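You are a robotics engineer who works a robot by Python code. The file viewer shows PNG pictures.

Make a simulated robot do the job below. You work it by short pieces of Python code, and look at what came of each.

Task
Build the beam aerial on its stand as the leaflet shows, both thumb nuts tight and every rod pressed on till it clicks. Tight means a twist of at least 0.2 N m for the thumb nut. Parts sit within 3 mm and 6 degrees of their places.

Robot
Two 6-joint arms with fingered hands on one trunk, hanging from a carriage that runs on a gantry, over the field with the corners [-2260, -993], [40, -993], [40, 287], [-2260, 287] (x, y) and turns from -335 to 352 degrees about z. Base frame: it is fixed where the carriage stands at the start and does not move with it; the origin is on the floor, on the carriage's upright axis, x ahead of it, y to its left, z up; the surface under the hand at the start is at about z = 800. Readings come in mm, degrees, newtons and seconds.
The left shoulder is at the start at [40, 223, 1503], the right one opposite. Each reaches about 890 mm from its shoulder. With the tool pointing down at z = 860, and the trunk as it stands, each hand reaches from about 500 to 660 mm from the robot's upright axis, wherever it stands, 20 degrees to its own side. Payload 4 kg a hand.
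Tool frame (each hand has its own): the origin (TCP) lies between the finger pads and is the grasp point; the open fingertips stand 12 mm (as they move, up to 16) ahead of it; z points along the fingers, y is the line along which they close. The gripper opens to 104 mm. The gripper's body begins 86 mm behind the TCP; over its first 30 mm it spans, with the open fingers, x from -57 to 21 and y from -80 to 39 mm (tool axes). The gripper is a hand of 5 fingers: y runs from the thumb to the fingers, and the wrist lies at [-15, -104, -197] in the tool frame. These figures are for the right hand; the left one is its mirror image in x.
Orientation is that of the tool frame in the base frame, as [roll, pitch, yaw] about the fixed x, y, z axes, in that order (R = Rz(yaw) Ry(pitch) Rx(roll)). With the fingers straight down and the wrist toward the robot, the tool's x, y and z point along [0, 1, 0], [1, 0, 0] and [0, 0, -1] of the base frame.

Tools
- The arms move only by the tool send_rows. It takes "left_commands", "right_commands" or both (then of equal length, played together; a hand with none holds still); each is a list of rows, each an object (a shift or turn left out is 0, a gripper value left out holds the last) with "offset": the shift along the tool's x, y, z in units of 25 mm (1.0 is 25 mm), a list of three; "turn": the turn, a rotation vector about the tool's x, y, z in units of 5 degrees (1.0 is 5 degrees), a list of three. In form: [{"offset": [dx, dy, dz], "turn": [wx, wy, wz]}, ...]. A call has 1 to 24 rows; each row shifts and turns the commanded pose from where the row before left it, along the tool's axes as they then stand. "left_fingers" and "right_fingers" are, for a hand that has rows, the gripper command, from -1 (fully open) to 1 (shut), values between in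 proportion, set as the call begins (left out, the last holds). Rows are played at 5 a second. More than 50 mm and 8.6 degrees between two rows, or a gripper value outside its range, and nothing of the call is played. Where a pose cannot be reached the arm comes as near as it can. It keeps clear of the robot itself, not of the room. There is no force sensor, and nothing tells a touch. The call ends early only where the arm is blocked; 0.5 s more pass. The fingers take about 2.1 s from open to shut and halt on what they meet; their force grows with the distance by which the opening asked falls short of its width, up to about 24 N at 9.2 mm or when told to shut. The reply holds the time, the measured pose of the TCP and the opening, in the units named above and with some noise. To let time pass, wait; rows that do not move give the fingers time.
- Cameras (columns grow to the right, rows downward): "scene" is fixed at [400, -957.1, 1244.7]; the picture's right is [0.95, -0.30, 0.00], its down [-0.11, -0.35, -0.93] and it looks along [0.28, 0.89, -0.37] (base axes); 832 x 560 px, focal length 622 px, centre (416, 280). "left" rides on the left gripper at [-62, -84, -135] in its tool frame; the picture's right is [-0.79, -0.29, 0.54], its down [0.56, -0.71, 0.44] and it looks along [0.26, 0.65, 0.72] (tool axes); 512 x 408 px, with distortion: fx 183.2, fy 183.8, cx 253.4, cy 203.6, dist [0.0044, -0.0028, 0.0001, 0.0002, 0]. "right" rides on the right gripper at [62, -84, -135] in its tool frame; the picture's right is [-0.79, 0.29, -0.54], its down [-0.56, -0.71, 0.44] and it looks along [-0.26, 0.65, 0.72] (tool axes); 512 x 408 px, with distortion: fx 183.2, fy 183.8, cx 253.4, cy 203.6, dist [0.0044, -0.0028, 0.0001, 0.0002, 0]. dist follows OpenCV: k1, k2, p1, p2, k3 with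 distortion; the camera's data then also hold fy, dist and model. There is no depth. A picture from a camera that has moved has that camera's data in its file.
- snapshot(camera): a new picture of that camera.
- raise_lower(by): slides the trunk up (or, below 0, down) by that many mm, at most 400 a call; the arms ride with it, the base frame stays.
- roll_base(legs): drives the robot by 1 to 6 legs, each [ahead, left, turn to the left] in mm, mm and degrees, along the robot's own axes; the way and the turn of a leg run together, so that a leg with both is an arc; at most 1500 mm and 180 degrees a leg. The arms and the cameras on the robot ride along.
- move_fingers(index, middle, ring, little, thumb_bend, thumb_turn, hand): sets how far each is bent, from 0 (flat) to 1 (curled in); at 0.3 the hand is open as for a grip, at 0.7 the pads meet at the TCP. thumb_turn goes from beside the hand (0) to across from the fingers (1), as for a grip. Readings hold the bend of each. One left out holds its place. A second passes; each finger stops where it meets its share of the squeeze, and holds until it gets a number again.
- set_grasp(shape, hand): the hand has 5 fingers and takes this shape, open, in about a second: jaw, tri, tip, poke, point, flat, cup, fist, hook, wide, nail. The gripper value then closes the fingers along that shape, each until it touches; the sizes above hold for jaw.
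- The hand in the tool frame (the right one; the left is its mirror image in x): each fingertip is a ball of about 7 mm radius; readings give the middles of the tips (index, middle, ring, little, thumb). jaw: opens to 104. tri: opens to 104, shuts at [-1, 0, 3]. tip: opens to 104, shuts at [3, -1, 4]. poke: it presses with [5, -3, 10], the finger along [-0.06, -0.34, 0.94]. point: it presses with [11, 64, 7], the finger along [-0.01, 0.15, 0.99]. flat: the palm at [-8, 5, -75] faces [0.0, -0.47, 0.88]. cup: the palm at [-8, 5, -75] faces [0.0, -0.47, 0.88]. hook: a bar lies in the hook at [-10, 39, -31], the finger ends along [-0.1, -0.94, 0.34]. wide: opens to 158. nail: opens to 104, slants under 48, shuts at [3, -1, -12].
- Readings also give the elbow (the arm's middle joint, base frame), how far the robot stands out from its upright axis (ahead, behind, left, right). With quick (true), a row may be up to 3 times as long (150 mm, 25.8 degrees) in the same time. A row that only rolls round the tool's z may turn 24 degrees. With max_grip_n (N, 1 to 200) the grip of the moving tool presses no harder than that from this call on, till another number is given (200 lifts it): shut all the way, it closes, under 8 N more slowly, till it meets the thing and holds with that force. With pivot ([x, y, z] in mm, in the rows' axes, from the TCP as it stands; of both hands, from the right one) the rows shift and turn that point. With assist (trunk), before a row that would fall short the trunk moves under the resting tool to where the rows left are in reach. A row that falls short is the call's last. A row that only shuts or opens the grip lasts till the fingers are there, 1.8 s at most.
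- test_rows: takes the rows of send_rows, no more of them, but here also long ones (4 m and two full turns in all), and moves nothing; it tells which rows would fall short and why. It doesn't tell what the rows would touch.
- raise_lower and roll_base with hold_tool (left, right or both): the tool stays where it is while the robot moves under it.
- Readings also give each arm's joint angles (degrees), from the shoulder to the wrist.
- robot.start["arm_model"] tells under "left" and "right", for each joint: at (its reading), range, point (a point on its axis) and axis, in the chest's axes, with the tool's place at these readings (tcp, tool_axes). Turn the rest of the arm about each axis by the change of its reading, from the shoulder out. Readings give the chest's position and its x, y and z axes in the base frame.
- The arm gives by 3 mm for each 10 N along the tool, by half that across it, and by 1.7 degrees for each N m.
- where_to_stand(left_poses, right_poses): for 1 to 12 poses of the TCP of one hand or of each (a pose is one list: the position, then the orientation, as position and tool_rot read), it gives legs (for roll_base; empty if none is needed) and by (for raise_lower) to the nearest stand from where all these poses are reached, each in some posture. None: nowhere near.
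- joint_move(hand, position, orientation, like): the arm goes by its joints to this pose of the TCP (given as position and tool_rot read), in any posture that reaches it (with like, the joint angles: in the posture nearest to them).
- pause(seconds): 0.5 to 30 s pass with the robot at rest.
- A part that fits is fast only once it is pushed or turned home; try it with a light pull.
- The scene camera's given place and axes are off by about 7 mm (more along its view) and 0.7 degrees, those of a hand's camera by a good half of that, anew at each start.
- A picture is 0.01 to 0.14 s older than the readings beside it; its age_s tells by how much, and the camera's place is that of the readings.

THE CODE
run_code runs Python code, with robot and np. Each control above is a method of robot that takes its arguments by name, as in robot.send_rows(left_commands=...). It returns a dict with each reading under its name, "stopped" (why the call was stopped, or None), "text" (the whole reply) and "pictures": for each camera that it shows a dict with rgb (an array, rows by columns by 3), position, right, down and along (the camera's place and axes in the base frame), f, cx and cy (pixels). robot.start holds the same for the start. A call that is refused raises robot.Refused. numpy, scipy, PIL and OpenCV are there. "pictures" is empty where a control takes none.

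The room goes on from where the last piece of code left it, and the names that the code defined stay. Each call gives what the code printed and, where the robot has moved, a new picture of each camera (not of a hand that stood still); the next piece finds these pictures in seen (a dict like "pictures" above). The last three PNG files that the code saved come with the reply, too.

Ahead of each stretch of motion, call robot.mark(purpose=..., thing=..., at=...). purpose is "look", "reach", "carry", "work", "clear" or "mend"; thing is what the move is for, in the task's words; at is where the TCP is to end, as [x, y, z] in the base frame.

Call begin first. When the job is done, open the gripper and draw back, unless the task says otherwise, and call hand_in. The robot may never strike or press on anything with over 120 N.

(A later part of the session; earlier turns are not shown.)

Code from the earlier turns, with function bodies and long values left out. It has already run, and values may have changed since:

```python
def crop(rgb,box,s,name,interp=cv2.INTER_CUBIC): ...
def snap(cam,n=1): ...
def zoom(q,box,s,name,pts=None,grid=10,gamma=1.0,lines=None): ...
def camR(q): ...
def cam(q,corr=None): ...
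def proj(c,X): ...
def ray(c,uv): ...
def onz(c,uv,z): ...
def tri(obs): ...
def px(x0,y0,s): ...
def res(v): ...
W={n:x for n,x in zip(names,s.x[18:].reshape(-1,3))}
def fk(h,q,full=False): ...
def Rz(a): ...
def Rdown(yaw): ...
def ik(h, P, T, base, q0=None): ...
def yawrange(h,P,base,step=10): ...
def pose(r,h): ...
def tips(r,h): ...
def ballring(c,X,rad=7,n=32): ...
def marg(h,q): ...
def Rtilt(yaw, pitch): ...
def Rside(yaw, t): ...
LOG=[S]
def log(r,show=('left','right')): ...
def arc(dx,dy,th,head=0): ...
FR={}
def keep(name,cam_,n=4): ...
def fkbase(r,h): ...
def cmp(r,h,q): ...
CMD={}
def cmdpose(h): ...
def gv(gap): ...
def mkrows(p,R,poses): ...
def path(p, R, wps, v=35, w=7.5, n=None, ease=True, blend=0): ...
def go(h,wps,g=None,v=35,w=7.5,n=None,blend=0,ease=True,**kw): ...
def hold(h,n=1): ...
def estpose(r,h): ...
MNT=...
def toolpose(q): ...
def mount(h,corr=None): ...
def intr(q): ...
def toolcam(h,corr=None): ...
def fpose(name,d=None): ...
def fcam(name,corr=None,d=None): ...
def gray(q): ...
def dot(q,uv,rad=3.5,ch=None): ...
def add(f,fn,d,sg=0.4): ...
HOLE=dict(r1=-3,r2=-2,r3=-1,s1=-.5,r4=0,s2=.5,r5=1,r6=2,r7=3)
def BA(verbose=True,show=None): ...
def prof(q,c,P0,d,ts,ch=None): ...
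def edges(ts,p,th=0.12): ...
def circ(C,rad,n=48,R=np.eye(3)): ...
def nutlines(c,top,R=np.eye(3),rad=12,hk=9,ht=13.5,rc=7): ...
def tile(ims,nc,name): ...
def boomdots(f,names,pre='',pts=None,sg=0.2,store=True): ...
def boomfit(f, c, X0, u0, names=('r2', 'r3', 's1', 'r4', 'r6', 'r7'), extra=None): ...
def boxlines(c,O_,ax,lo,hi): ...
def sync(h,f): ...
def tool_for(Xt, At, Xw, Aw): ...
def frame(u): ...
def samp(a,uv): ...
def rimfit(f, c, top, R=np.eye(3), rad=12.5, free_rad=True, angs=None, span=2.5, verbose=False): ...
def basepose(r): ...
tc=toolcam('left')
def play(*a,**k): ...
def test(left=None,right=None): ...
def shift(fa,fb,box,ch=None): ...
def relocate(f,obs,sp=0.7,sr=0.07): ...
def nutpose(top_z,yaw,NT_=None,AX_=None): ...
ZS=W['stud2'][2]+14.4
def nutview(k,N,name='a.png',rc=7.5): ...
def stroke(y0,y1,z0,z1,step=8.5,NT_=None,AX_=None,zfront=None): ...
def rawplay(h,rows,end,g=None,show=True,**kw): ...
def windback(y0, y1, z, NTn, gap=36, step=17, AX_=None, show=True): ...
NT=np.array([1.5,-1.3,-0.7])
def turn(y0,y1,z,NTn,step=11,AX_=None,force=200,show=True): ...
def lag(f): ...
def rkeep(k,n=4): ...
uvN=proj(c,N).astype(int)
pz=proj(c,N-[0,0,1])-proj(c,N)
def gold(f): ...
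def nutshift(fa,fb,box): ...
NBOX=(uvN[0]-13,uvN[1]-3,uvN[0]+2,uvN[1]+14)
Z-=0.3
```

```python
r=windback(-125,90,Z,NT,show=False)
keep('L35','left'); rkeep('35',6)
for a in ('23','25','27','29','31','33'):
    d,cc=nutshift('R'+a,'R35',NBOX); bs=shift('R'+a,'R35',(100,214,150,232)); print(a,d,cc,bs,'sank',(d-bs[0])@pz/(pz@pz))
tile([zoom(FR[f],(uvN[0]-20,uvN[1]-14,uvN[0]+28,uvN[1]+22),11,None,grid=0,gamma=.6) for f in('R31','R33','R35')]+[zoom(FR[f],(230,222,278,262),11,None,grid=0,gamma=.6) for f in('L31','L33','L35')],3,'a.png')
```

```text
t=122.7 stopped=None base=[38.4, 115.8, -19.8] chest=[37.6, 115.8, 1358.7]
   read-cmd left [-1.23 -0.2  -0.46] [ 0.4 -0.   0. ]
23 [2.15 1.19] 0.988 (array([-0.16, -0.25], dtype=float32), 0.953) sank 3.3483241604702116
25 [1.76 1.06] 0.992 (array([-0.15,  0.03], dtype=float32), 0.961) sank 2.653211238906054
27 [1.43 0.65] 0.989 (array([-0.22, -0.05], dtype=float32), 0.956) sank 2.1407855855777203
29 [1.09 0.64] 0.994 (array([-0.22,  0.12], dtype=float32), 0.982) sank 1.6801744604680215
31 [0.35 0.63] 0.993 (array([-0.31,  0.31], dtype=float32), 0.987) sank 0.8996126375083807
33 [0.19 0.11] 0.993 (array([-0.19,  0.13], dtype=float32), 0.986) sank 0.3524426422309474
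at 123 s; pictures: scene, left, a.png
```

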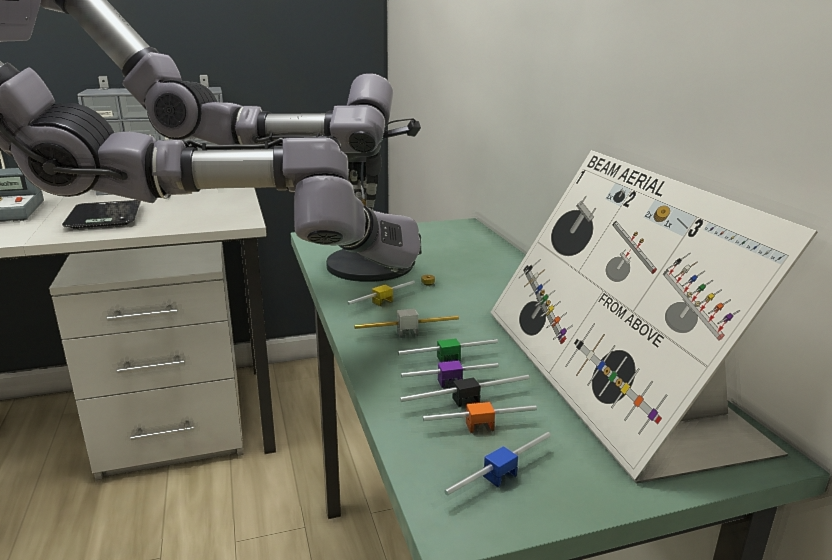

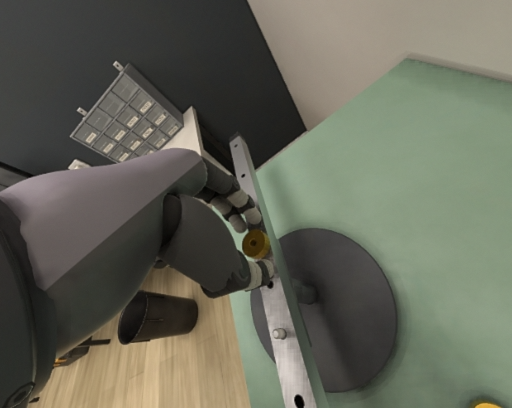

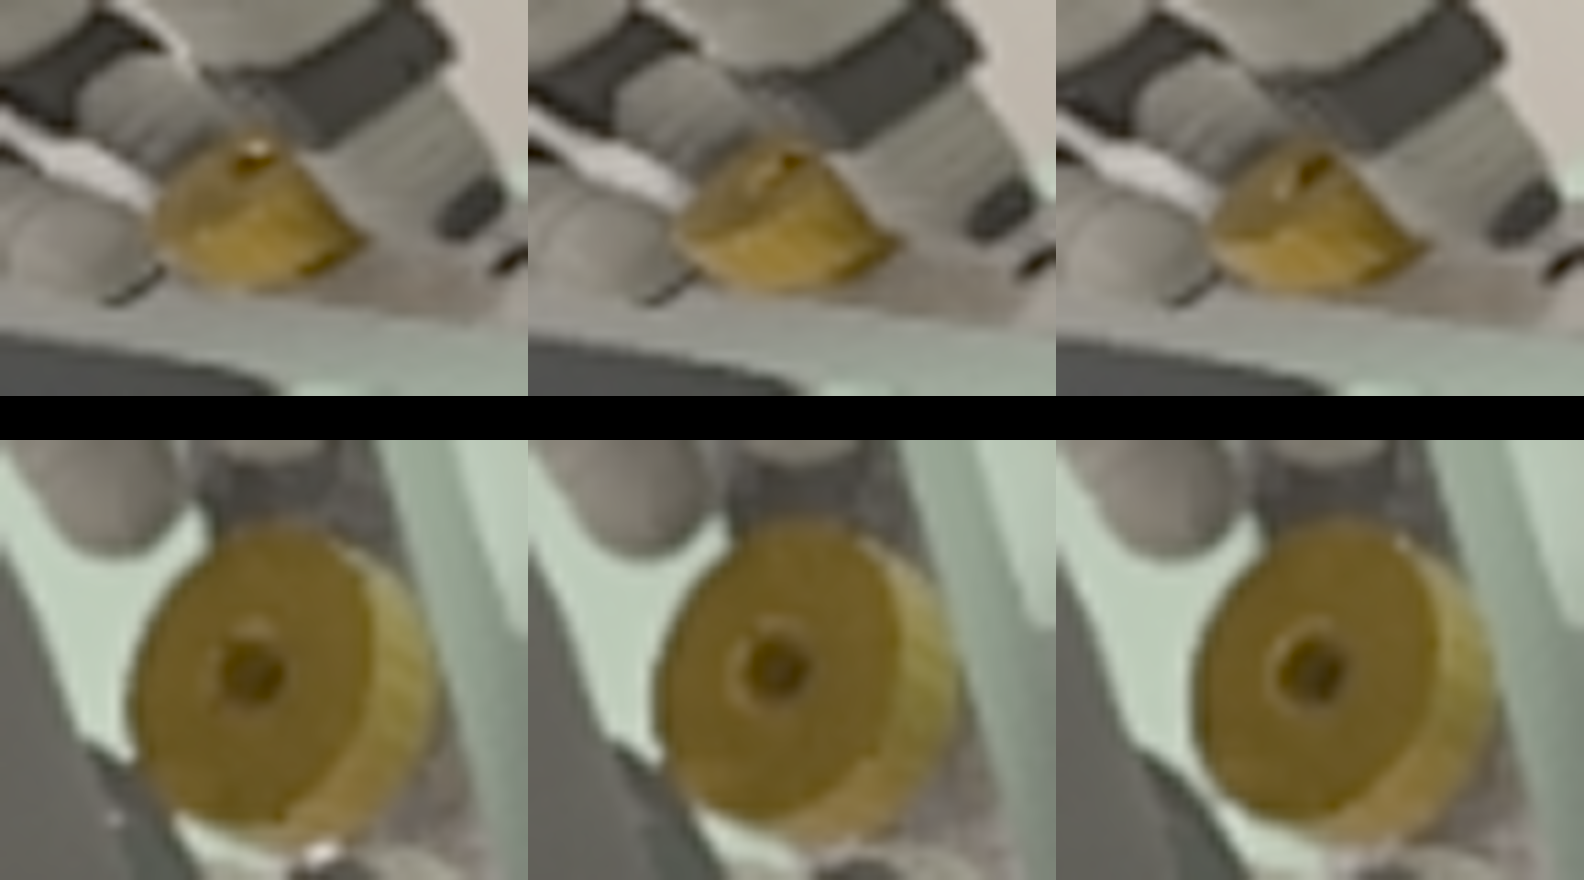

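```python
r=turn(90,-125,Z,NT)
keep('L36','left',3); rkeep('36',3); print('lag',lag('L36'))
for a in ('30','32','34'):
    print(a,'boom in right view',shift('R'+a,'R36',(130,218,200,240)),'table in right view',shift('R'+a,'R36',(230,275,270,345)),'left view far',shift('L'+a,'L36',(230,20,330,100)))
tile([zoom(FR[f],(uvN[0]-20,uvN[1]-14,uvN[0]+28,uvN[1]+22),11,None,grid=0,gamma=.6) for f in('R32','R34','R36')]+[zoom(FR[f],(230,222,278,262),11,None,grid=0,gamma=.6) for f in('L32','L34','L36')],3,'a.png')
```

```text
t=128.3 stopped=None base=[38.3, 115.9, -19.8] chest=[35.7, 114.5, 1360.7]
 left: p=[652.4, 195.9, 922.0] rot=[179.4, -0.4, -35.4] gap=0.1 q=[41.8, 12.1, 0.0, 58.4, 46.6, -111.4, -101.4]
   tips=[[-5.8, 6.9, 5.3], [10.1, 1.2, 1.8], [26.8, -4.1, -64.1], [43.0, -7.3, -70.3], [-10.5, 2.4, -2.2]] bend=[0.67, 0.72, 1.0, 1.0, 0.73, 0.95]
   read-cmd left [-6.65 -8.7  -1.76] [-0.72  0.02 -0.4 ]
lag (array([-6.76, -8.67, -1.35]), array([-0.72, -0.02, -0.36]))
30 boom in right view (array([ 0.11, -0.86], dtype=float32), 0.985) table in right view (array([ 1.17, -1.78], dtype=float32), 0.976) left view far (array([1.53, 1.82], dtype=float32), 0.995)
32 boom in right view (array([ 0.29, -1.1 ], dtype=float32), 0.98) table in right view (array([ 1.32, -2.17], dtype=float32), 0.968) left view far (array([1.26, 0.61], dtype=float32), 0.995)
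34 boom in right view (array([ 0.22, -1.46], dtype=float32), 0.976) table in right view (array([ 1.23, -2.31], dtype=float32), 0.969) left view far (array([1.48, 2.15], dtype=float32), 0.994)
at 128 s; pictures: scene, left, a.png
```

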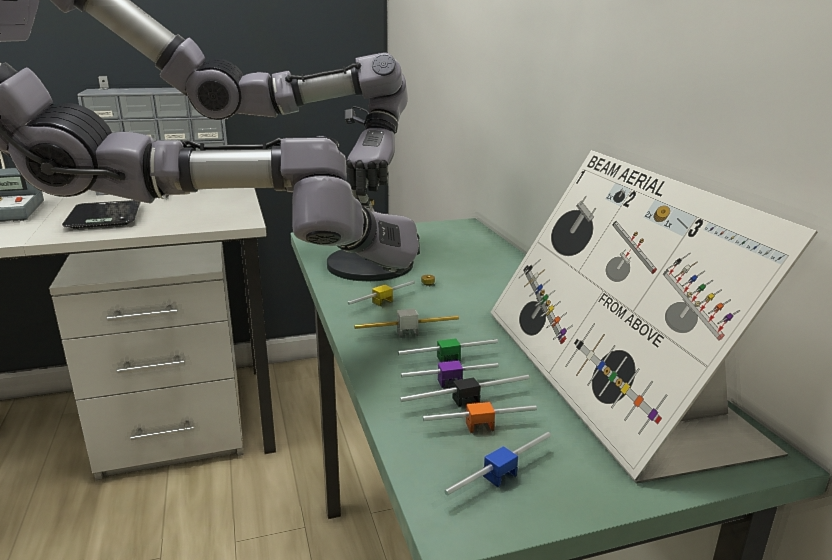

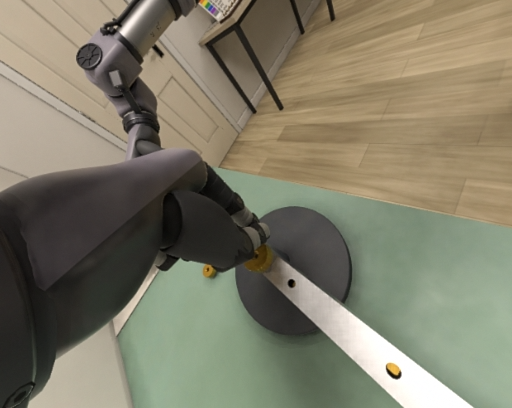

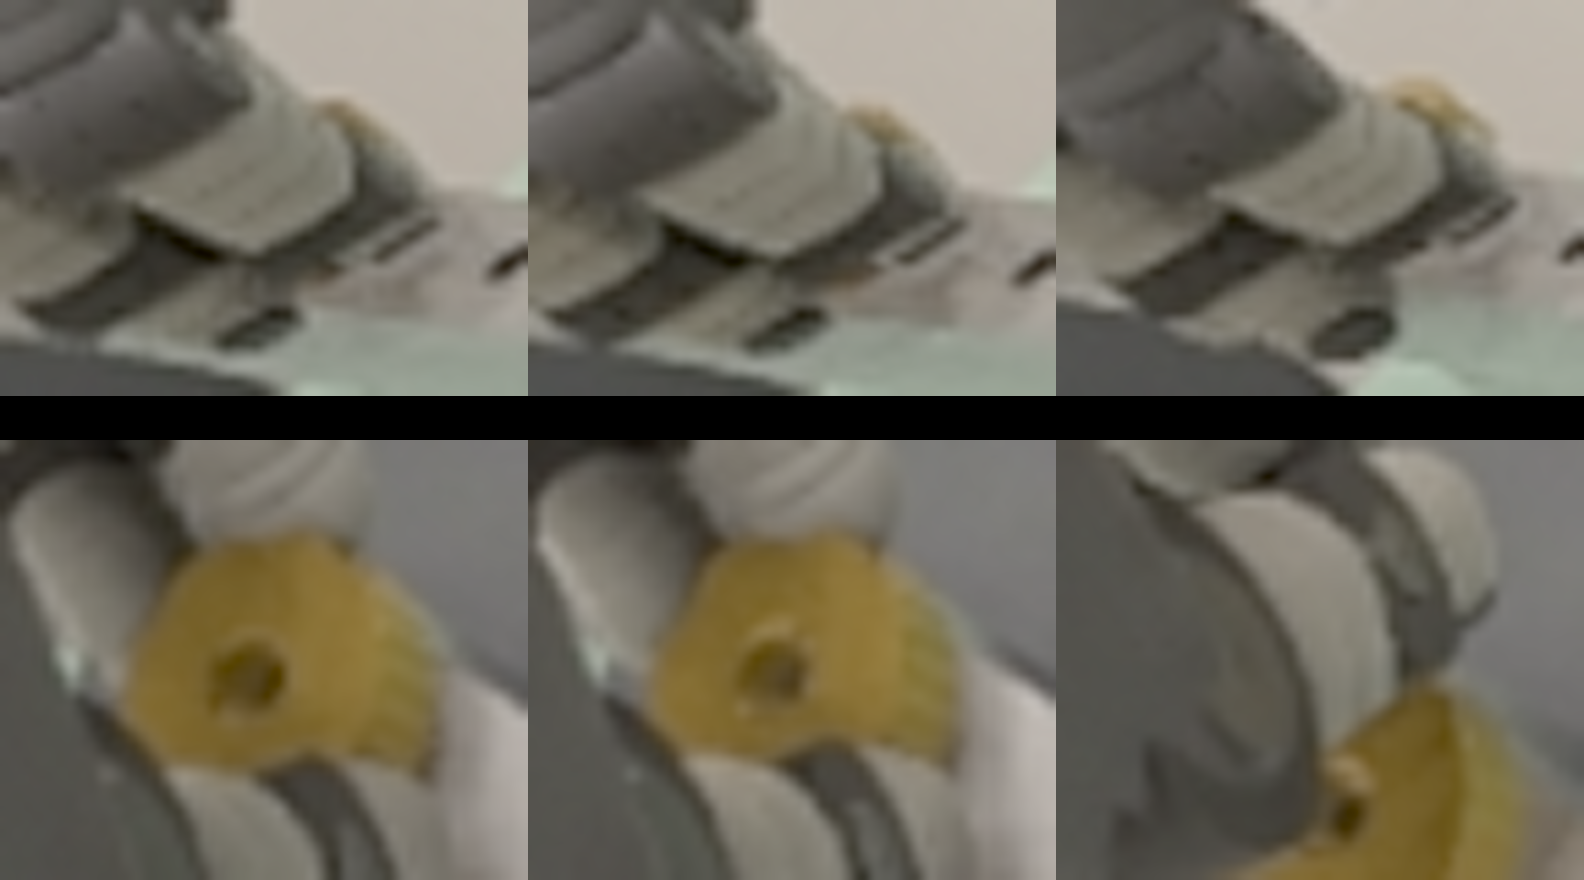

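```python
p,R=CMD['left']; pa,Ra=toolpose(FR['L36'])
print('nut in tool',Ra.T@(np.r_[W['stud2'][:2],924]-pa))
print('stand in scene',shift('sc23','sc0',(325,255,412,284)) if 0 else '', shift('sc21','sc22',(325,262,412,284)))
keep('sc36','scene'); print('stand moved (px)',shift('sc23','sc36',(325,262,412,284)),shift('sc0','sc36',(325,266,400,284)))
robot.mark(purpose='mend',thing='thumb nut',at=(pa+[0,0,22]).tolist())
d=pa-p; d[2]=0
r=play(left=[(p+d*0.5,R),(p+d*1.0+[0,0,1],R),(p+d*1.15+[0,0,6],R),(p+d*1.15+[0,0,14],R),(p+d*1.15+[0,0,24],R)],show=('left','right'))
keep('L37','left'); rkeep('37',6); keep('sc37','scene')
print('stand moved (px)',shift('sc23','sc37',(325,262,412,284)))
d_,cc=nutshift('R35','R37',NBOX); bs=shift('R35','R37',(100,214,150,232)); print(d_,cc,bs,'sank',(d_-bs[0])@pz/(pz@pz))
tile([zoom(FR[f],(uvN[0]-20,uvN[1]-14,uvN[0]+28,uvN[1]+22),11,None,grid=0,gamma=.6) for f in('R35','R37')]+[zoom(FR['L37'],(230,222,298,290),6,None,grid=0,gamma=.6)],3,'a.png')
```

```text
nut in tool [  1.83 -12.16  -1.71]
stand in scene  (array([-0.51, -0.23], dtype=float32), 0.944)
stand moved (px) (array([-0.27, -0.52], dtype=float32), 0.932) (array([ 1.19, -0.26], dtype=float32), 0.924)
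t=129.8 stopped=None base=[38.4, 115.9, -19.8] chest=[36.3, 116.3, 1360.1]
 left: p=[649.0, 195.8, 946.1] rot=[-179.7, 0.0, -35.2] gap=0.1 q=[40.8, 12.1, 0.0, 64.9, 47.9, -115.2, -96.5]
   tips=[[-5.8, 6.9, 5.3], [10.3, -10.6, -4.9], [26.8, -4.1, -64.1], [43.0, -7.3, -70.3], [-4.8, 3.4, -2.0]] bend=[0.68, 0.76, 1.0, 1.0, 0.73, 1.0]
 right: p=[636.8, -41.8, 903.8] rot=[179.6, -50.1, 84.8] gap=13.9 q=[32.3, -14.3, 0.0, 57.8, 40.6, -58.7, -4.5]
   tips=[[6.5, 11.9, 2.6], [-10.1, 11.7, 3.0], [-27.0, -4.3, -65.9], [-42.8, -7.4, -71.2], [0.0, -18.1, 3.1]] bend=[0.67, 0.67, 1.0, 1.0, 0.63, 1.0]
   read-cmd left [-2.28  1.18 -1.66] [ 0.25 -0.17 -0.2 ]
stand moved (px) (array([-0.18, -0.53], dtype=float32), 0.937)
[ 2.62 -1.44] 0.975 (array([ 0.61, -0.77], dtype=float32), 0.696) sank 1.4567452801974041
at 130 s; pictures: scene, left, a.png
```

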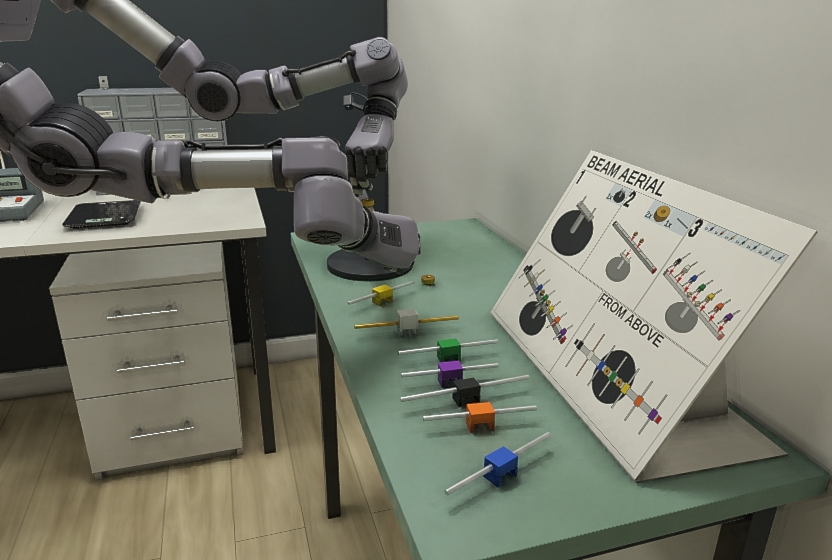

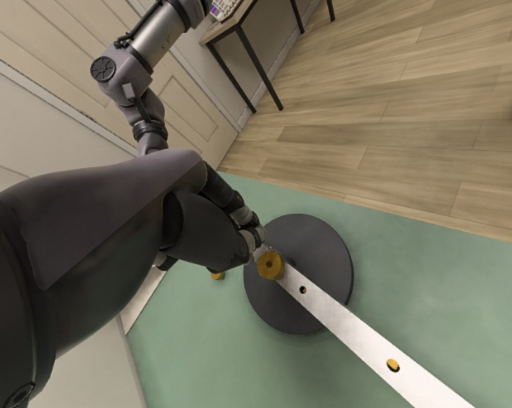

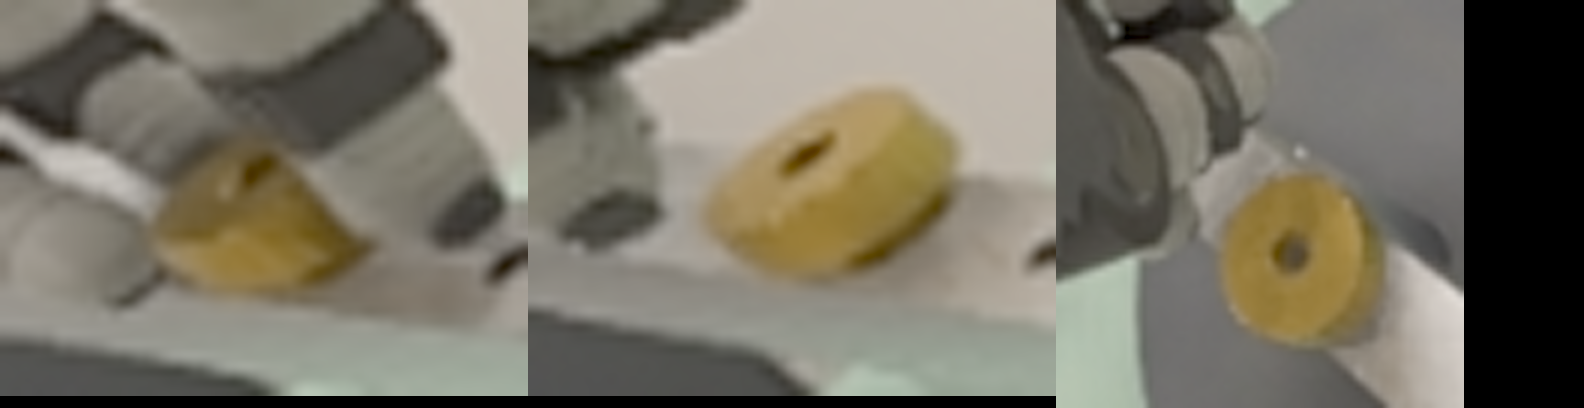

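```python
print('disc left',shift('sc23','sc37',(322,264,350,284)),shift('sc0','sc37',(322,264,350,284)),'disc bottom',shift('sc23','sc37',(380,274,412,284)))
p,R=fpose('L12'); c=fcam('sc12')
L=[]
for y in range(-160,61,20): L.append(proj(c,np.array([p+R@[0,y,z] for z in (0,-240)])))
for z in range(0,-241,-20): L.append(proj(c,np.array([p+R@[0,y,z] for y in (-160,60)])))
zoom(FR['sc12'],(390,125,530,270),8,'a.png',lines=L,gamma=.7,grid=0)
p,R=fpose('L17'); c=fcam('sc17')
L=[]
for x in range(-100,81,20): L.append(proj(c,np.array([p+R@[x,-84,z] for z in (-80,-240)])))
for z in range(-80,-241,-20): L.append(proj(c,np.array([p+R@[x,-84,z] for x in (-100,80)])))
zoom(FR['sc17'],(320,50,445,165),8,'b.png',lines=L,gamma=.7,grid=0,pts=[proj(c,p+R@MNT['left'][0])])
bp,hd=basepose(LOG[-1]); base=(bp[0],bp[1],hd,bp[2])
for y in (0,-10,-20,-30,-40): q,e=ik('left',[738,48,814],Rdown(y),base); print(y,np.round(q),round(e,1))
```

```text
disc left (array([ 0.08, -0.51], dtype=float32), 0.971) (array([ 0.96, -0.16], dtype=float32), 0.961) disc bottom (array([-0.39, -0.31], dtype=float32), 0.967)
0 [ 43. -11.   0.  23. -39. -38.  50.] 0.0
-10 [ 41. -10.   0.  29. -27. -36.  31.] 0.0
-20 [ 41.  -9.   0.  32. -15. -37.  12.] 0.0
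-30 [ 42.  -7.   0.  33.  -2. -38.  -6.] 0.0
-40 [ 44.  -6.   0.  31.  10. -40. -23.] 0.0
at 130 s; pictures: a.png, b.png
```

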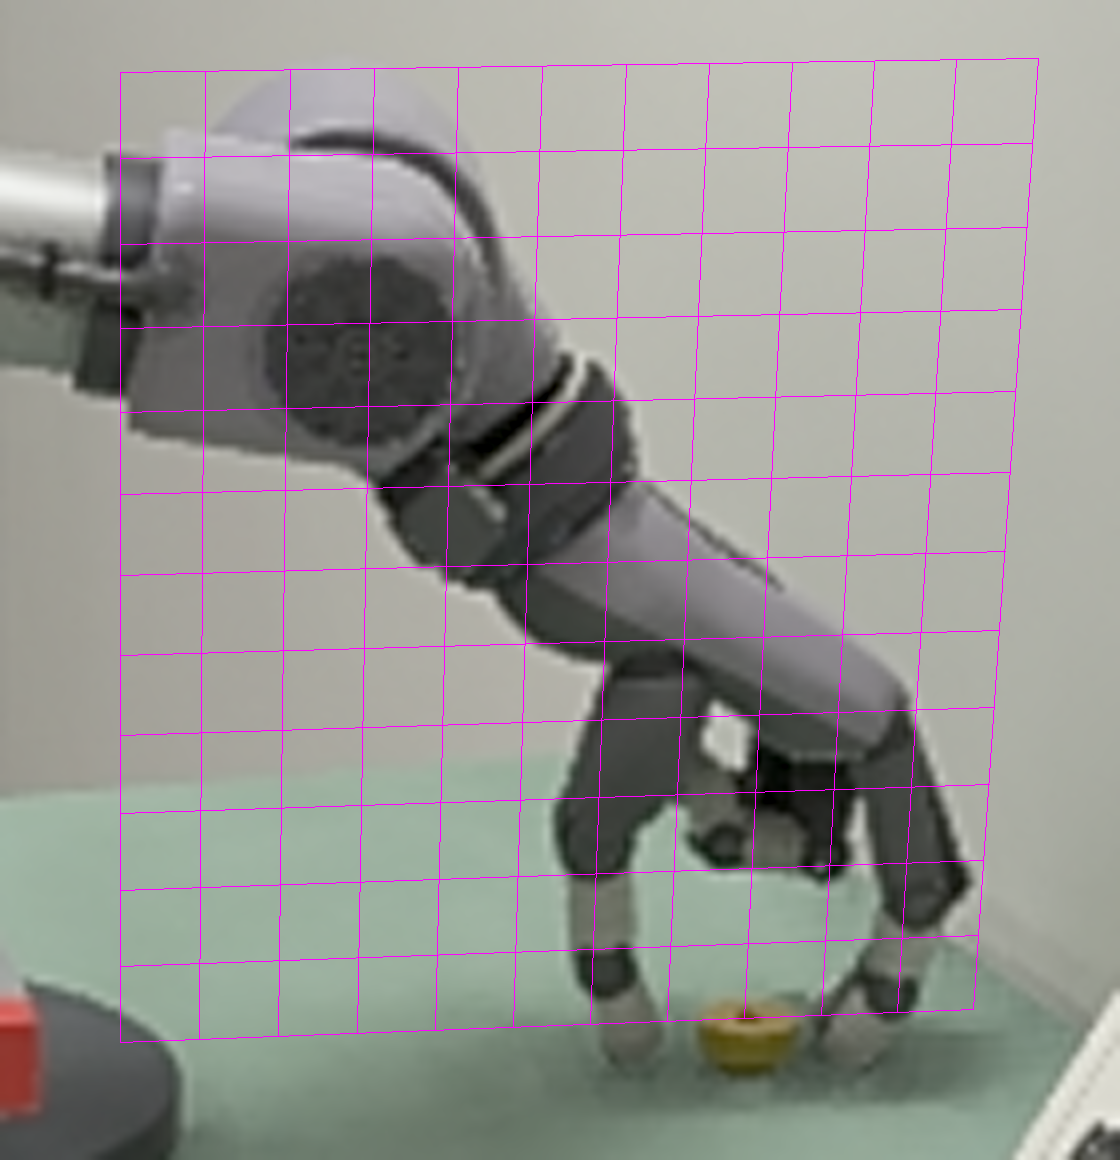

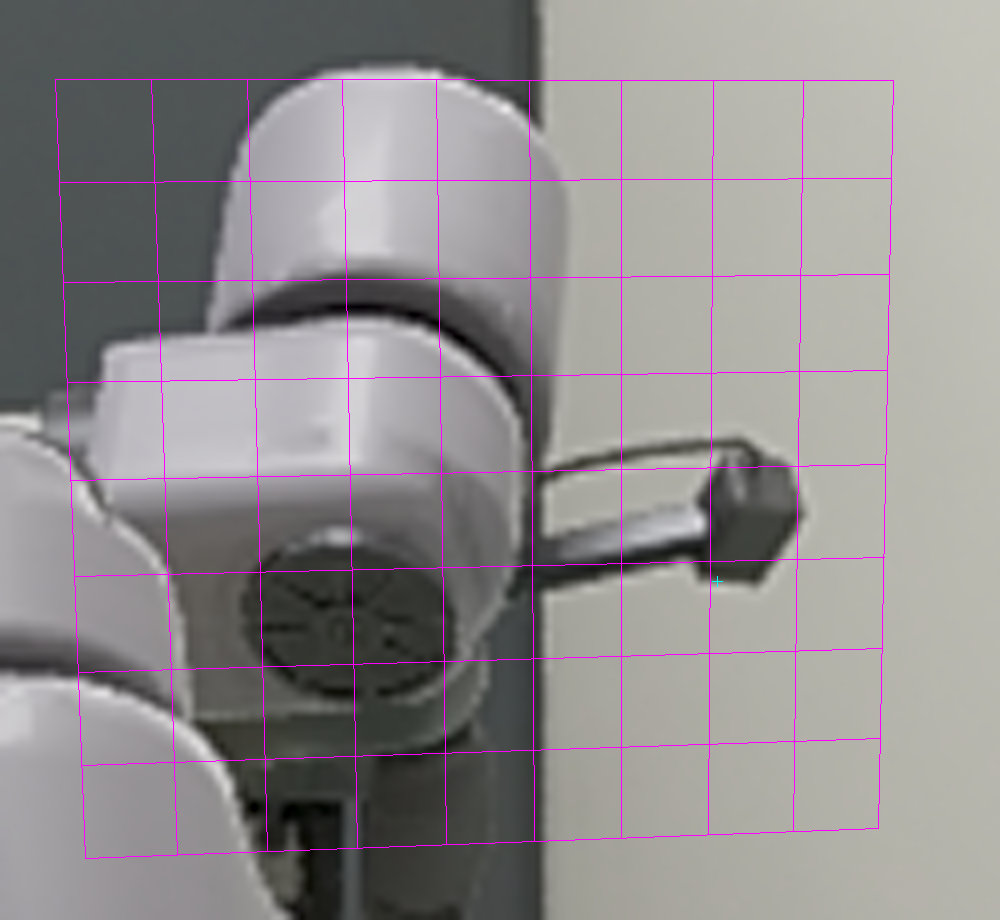

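```python
sync('left','L37'); p,R=CMD['left']
RG=Rdown(-22); NOFF=np.array([1.2,-0.8,-0.6]); G=W['nutA']-RG@NOFF
robot.mark(purpose='reach',thing='thumb nut',at=G.tolist())
r=go('left',[([690,160,950],Rdown(-85)),([742,70,945],Rdown(-38)),(G+[3,0,75],RG),(G+[0,0,32],RG)],g=gv(40),v=26,w=7.8,blend=.8,show=('left','right'))
keep('L38','left'); keep('R38','right'); keep('sc38','scene')
t,rad,P=rimfit('L38',fcam('L38'),W['nutA'],free_rad=False); print(t-W['nutA'],fpose('L38')[0]-CMD['left'][0])
zoom(FR['L38'],(230,215,300,285),10,'a.png',pts=proj(fcam('L38'),P),gamma=.6)
zoom(FR['R38'],(0,60,300,290),5,'b.png',gamma=.8,grid=20)
```

```text
t=133.7 stopped=None base=[38.4, 115.9, -19.8] chest=[36.4, 116.2, 1360.1]
 left: p=[740.3, 44.9, 845.5] rot=[-179.9, 0.0, 68.1] gap=39.8 q=[38.6, -9.2, 0.0, 42.8, -11.2, -45.1, 6.5]
   tips=[[-7.9, 27.3, 3.6], [9.6, 27.3, 3.5], [25.9, -7.7, -55.7], [42.3, -9.1, -62.3], [0.2, -28.2, 3.0]] bend=[0.55, 0.55, 0.95, 0.96, 0.54, 1.0]
 right: p=[637.2, -41.9, 904.0] rot=[179.6, -50.1, 84.8] gap=13.5 q=[32.3, -14.3, 0.0, 57.7, 40.6, -58.6, -4.5]
   tips=[[7.5, 12.3, 3.9], [-10.1, 11.7, 3.0], [-27.0, -4.3, -65.9], [-42.8, -7.4, -71.2], [0.0, -18.1, 3.1]] bend=[0.66, 0.67, 1.0, 1.0, 0.63, 1.0]
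   read-cmd left [ 2.08 -1.95 -0.6 ] [0.04 0.09 0.1 ]
[-0.96 -0.63  0.  ] [ 1.75 -1.45 -0.04]
at 134 s; pictures: scene, left, a.png, b.png
```

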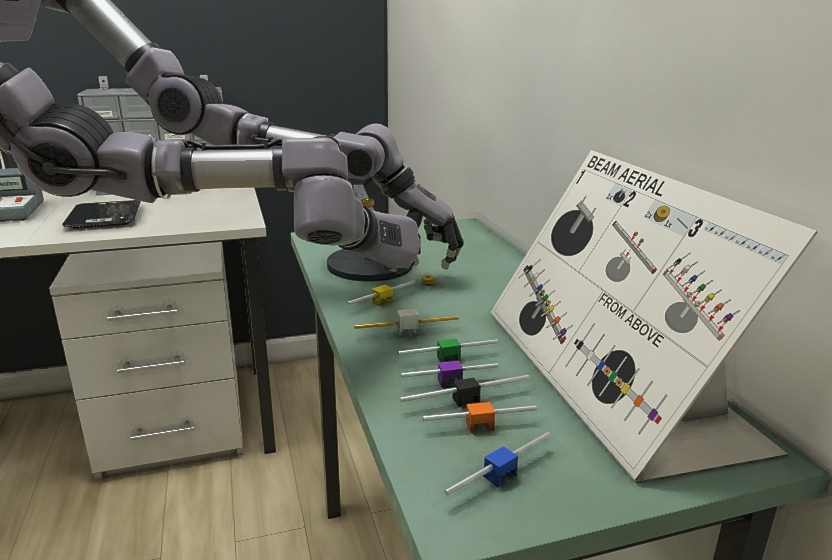

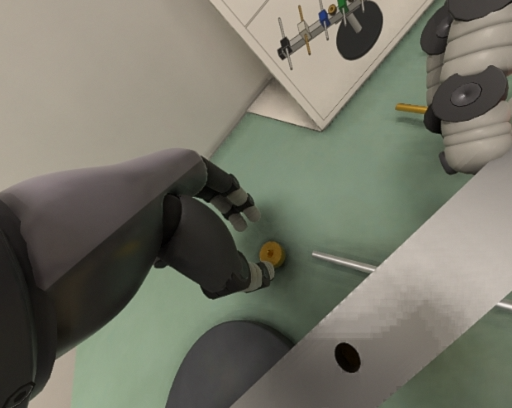

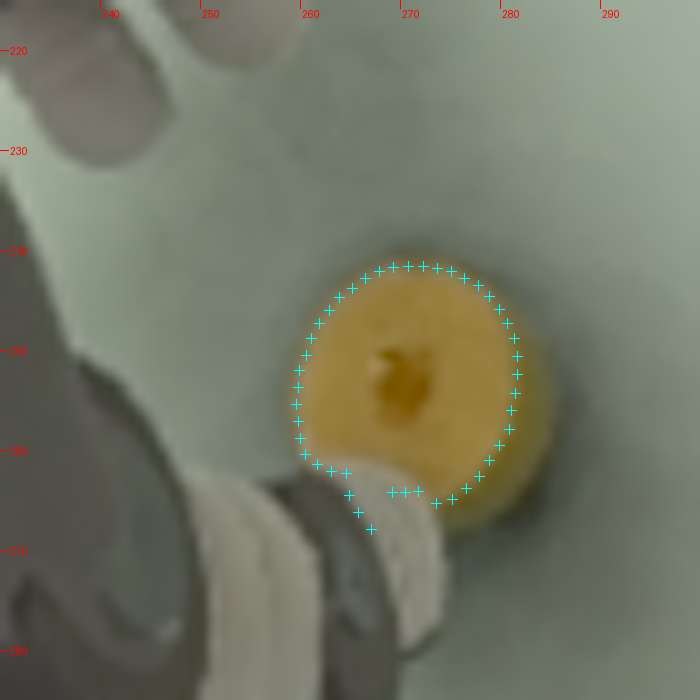

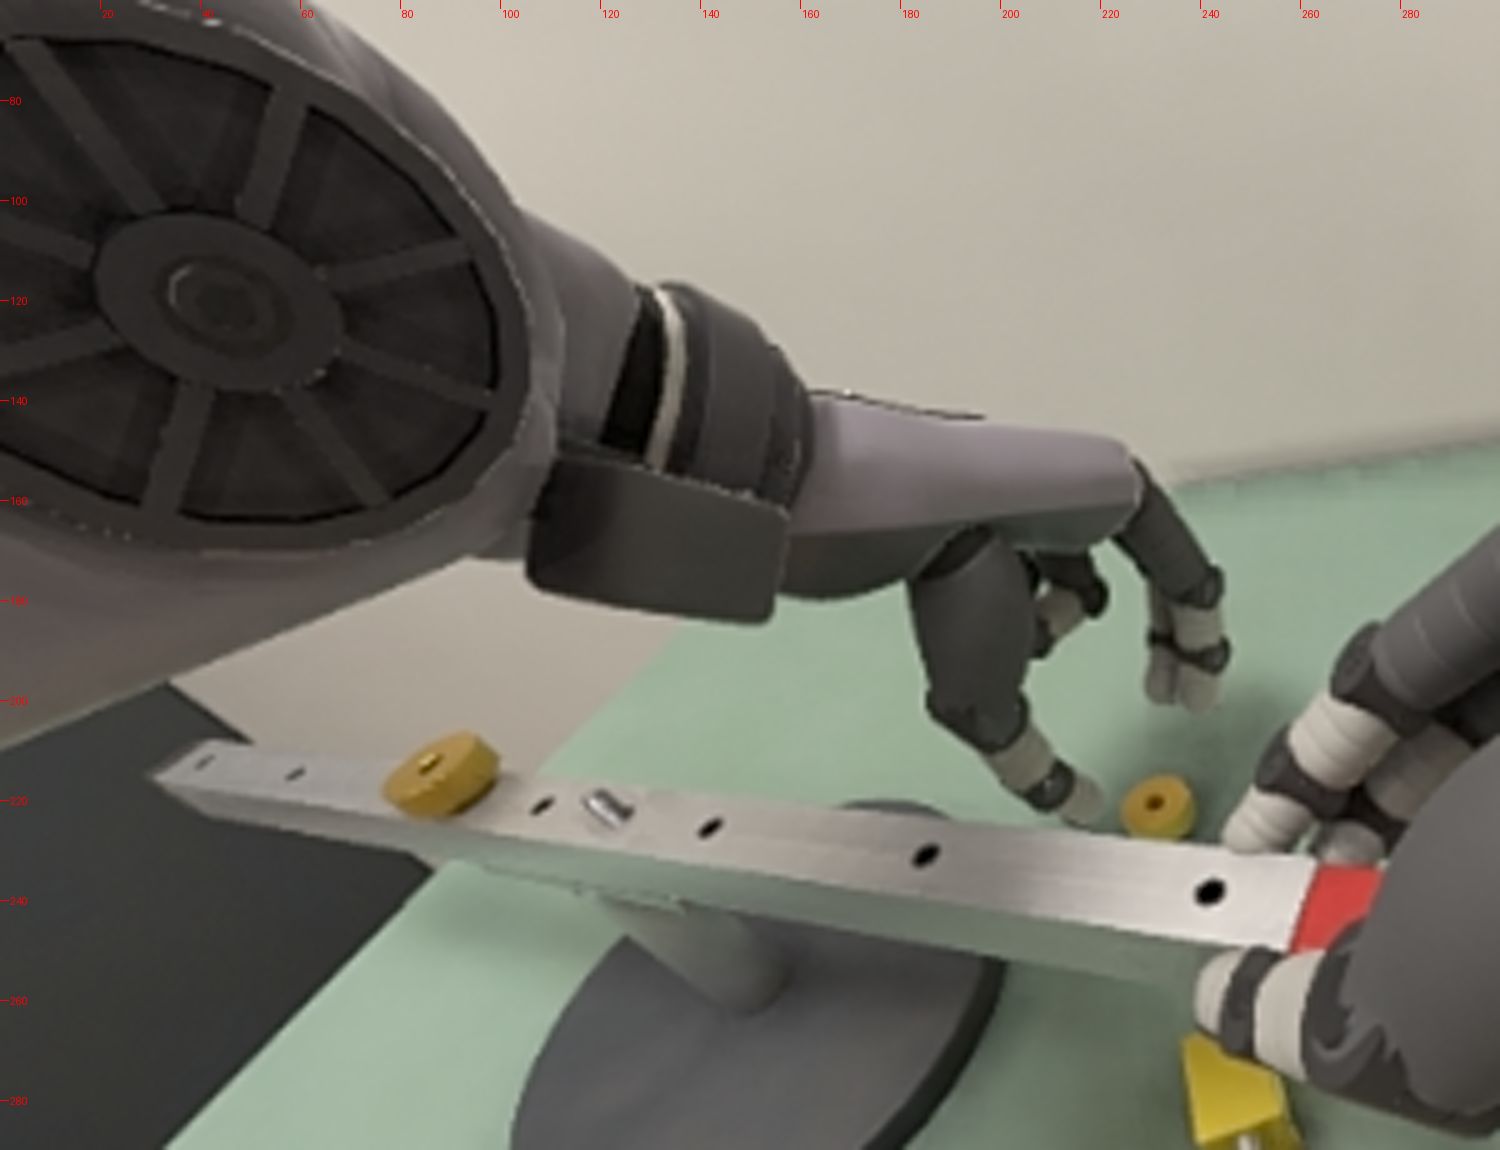

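```python
sync('left','L38'); G=t-RG@NOFF+[0,0,0.5]
r=go('left',[(G+[0,0,14],RG),(G,RG)],v=12,blend=.5)
keep('L39','left',3); p,R=fpose('L39')
t2,rad,P=rimfit('L39',fcam('L39'),t,free_rad=False); off=R.T@(t2-p); print('nut in tool',off)
assert np.abs(off-NOFF).max()<2.2
r=play(left=hold('left'),lf=1.0,max_grip_n=12)
keep('L40','left',3)
robot.mark(purpose='carry',thing='thumb nut',at=[654,137,930])
p,R=CMD['left']
r=go('left',[(p+[3,0,45],R),(p+[0,10,125],Rdown(-12)),([690,115,950],Rdown(25))],v=28,w=7.5,blend=1)
keep('L41','left'); keep('R41','right'); keep('sc41','scene')
tile([zoom(FR[f],(228,215,283,270),10,None,gamma=.6) for f in('L39','L40','L41')],3,'a.png')
c=fcam('L41')
zoom(FR['L41'],(160,230,512,400),4,'b.png',pts=[proj(c,W['B'+n]) for n in HOLE]+[proj(c,W[n]) for n in('stud1','stud2')],grid=20)
```

```text
t=135.0 stopped=None base=[38.4, 115.9, -19.8] chest=[36.4, 116.2, 1360.1]
 left: p=[737.4, 47.4, 815.0] rot=[-179.9, 0.0, 68.1] gap=39.8 q=[40.3, -8.7, 0.0, 33.5, -12.2, -37.6, 8.5]
   tips=[[-7.9, 27.3, 3.6], [9.6, 27.3, 3.5], [25.9, -7.7, -55.7], [42.3, -9.1, -62.3], [0.2, -28.2, 3.0]] bend=[0.55, 0.55, 0.95, 0.96, 0.54, 1.0]
   read-cmd left [0.14 1.18 0.4 ] [0.04 0.09 0.1 ]
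nut in tool [ 0.53 -0.03  0.21]
t=137.3 stopped=None base=[38.3, 115.9, -19.8] chest=[36.4, 116.3, 1360.1]
 left: p=[737.7, 46.9, 814.9] rot=[-179.8, 0.0, 68.1] gap=16.4 q=[40.5, -8.7, 0.0, 33.1, -12.3, -37.4, 8.7]
   tips=[[-7.1, 13.7, 4.1], [10.4, 13.2, 3.8], [26.3, -6.1, -63.9], [41.8, -9.5, -68.6], [0.1, -19.9, 2.5]] bend=[0.65, 0.66, 1.0, 1.0, 0.61, 1.0]
   read-cmd left [0.44 0.68 0.3 ] [0.07 0.19 0.1 ]
t=139.8 stopped=None base=[38.4, 115.9, -19.8] chest=[36.4, 116.3, 1360.1]
 left: p=[689.8, 115.8, 949.0] rot=[179.8, 0.4, 115.2] gap=16.0 q=[28.2, -15.1, 0.0, 73.5, -41.4, -77.2, 49.7]
   tips=[[-7.1, 13.7, 4.1], [10.4, 13.2, 3.8], [26.5, -4.6, -65.1], [42.8, -7.8, -71.0], [-0.3, -19.7, 2.3]] bend=[0.66, 0.65, 1.0, 1.0, 0.61, 1.0]
   read-cmd left [-0.2  0.8 -1. ] [-0.28 -0.35  0.2 ]
at 140 s; pictures: scene, left, a.png, b.png
```

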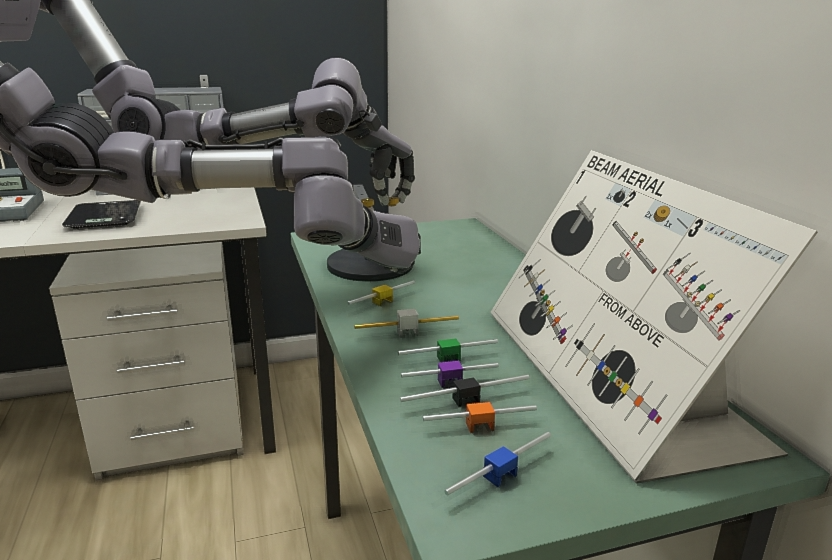

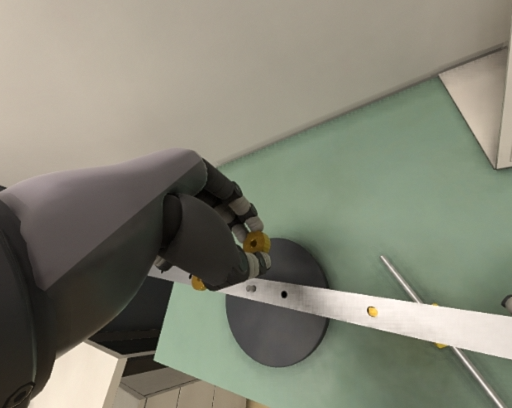

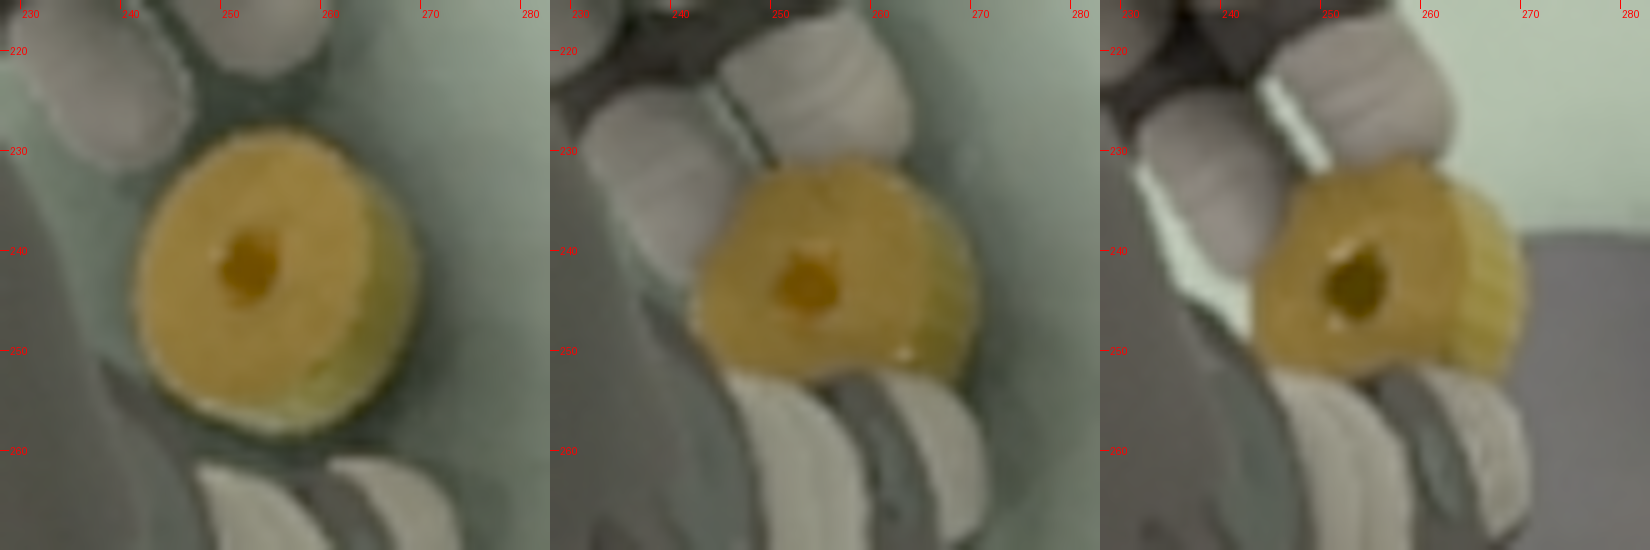

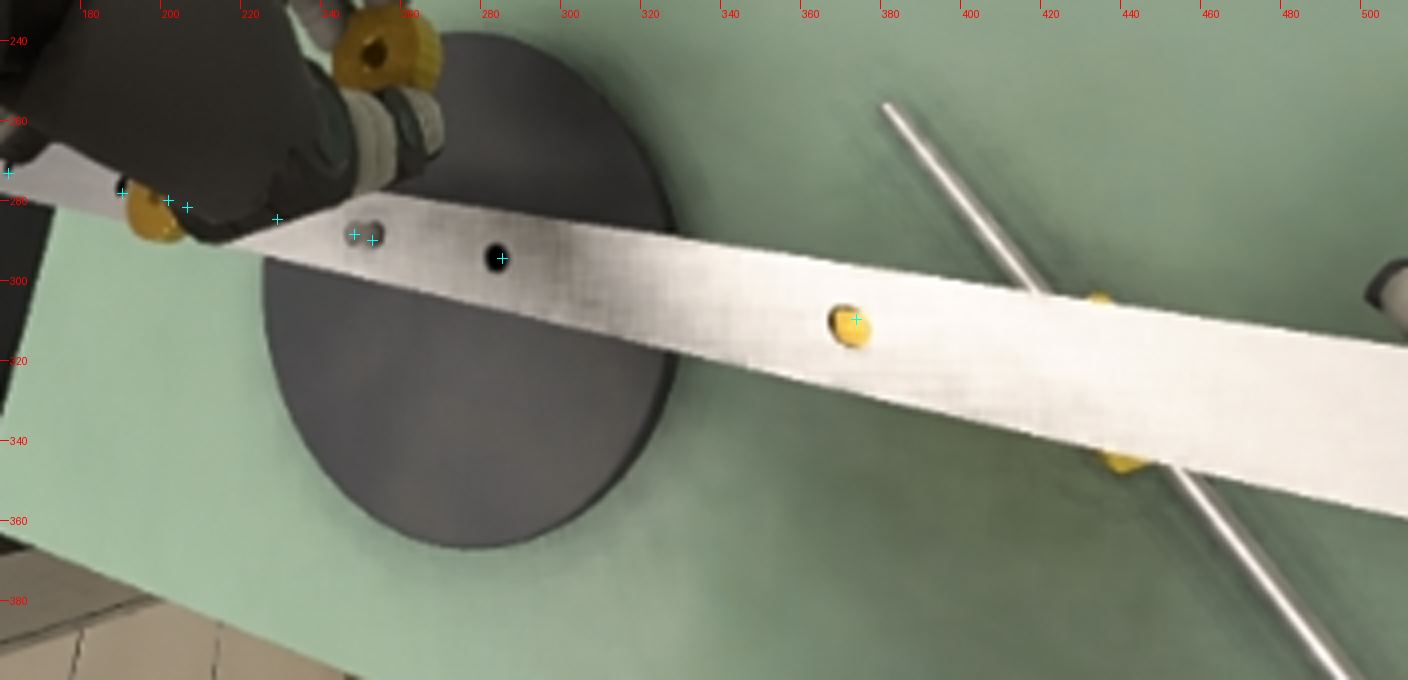

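```python
NT=onz(tc,(253.6,243.5),0.2); print(NT)
print(relocate('L41',[(W['stud1'],px(160,230,4)(353,234),0.4)]))
sync('left','L41'); AX=W['stud1'].copy()
for y in (90,85,80,75):
    p,R=nutpose(ZS+5,y); print(y,test(left=path(*CMD['left'],[(p+[0,0,6],R),(p,R)],v=20,w=7.5,blend=.5))[:120])
```

```text
[ 0.47 -2.12  0.2 ]
(array([-0.06, -0.21, -0.05, -0.  , -0.  ,  0.  ]), array([ 0.2 ,  0.06, -0.09, -0.3 , -0.13, -0.02, -0.01,  0.02]))
90 left hand would fall short: row 1, 2, 3, 4, 5, 6 (row 1: the arm would meet the robot's body; short by 2.0 mm and 4.0 de
85 left hand would fall short: row 1, 2, 3, 4, 5, 6 (row 1: the arm would meet the robot's body; short by 3.0 mm and 4.0 de
80 left hand would fall short: row 1, 2, 3, 4, 5, 6 (row 1: the arm would meet the robot's body; short by 3.0 mm and 4.0 de
75 left hand would fall short: row 1, 2, 3, 4, 5, 6 (row 1: the arm would meet the robot's body; short by 3.0 mm and 4.0 de
at 140 s; pictures: scene
```

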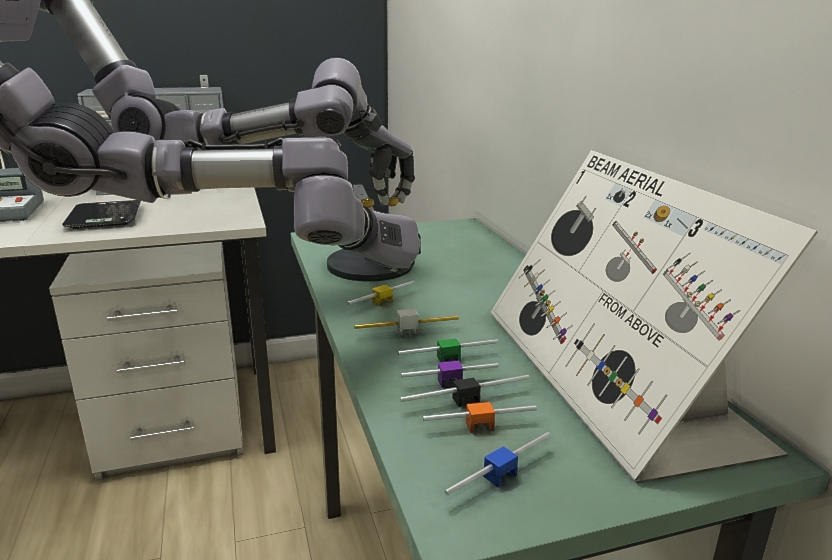

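```python
bp,hd=basepose(LOG[-1]); base=(bp[0],bp[1],hd,bp[2])
def test2(h,ps):
    return robot.test_rows(**{h+'_commands':mkrows(*CMD[h],ps)})['text'].split('\n')[0]
p,R=nutpose(ZS+5,20)
ps=[(p,R),nutpose(ZS-8,20)]+[nutpose(ZS-8,y) for y in range(25,111,5)]
print(test2('left',ps))
ps=[(p,R),nutpose(ZS-8,20)]+[nutpose(ZS-8,y) for y in range(10,-161,-10)]
print(test2('left',ps))
q=LOG[-1]['left_joint angles']
for y in range(20,111,10):
    q,e=ik('left',*nutpose(ZS-8,y),base,q); print(y,np.round(q,1))
```

```text
left hand would fall short: row 1, 18, 19, 20 (row 1: the arm would meet the robot's body; short by 41.0 mm and 5.0 degrees; another posture of the arm reaches the last pose; with assist the robot looks for a place from which the rows are in reach)
left hand would fall short: row 1, 2, 3, 4, 5, 6, 7, 8, 9, 10, 11, 12, 13, 14, 15, 16, 17, 18, 19, 20 (row 1: the arm would meet the robot's body; short by 41.0 mm and 5.0 degrees; the last pose is in reach with the trunk moved by -50.0 mm; with assist the robot looks for a place from which the rows are in reach)
20 [ 20.  -14.8   0.   82.7 -38.7 -75.1  42.1]
30 [ 21.8 -15.7   0.   78.7 -44.2 -78.2  53.1]
40 [ 24.1 -16.3   0.   74.3 -48.1 -82.3  63.8]
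50 [ 26.9 -16.4   0.   69.4 -50.4 -87.   74.3]
60 [ 30.  -16.3   0.   64.1 -51.1 -92.1  84.5]
70 [ 33.4 -16.    0.   58.4 -50.2 -97.1  94.8]
80 [  37.2  -15.4    0.    52.4  -47.7 -101.9  105.1]
90 [  41.2  -14.7    0.    46.   -43.8 -106.   115.7]
100 [  45.6  -13.8    0.    39.   -38.6 -109.1  126.7]
110 [  50.4  -12.7    0.    31.3  -32.2 -110.9  137.9]
at 140 s; pictures: scene
```

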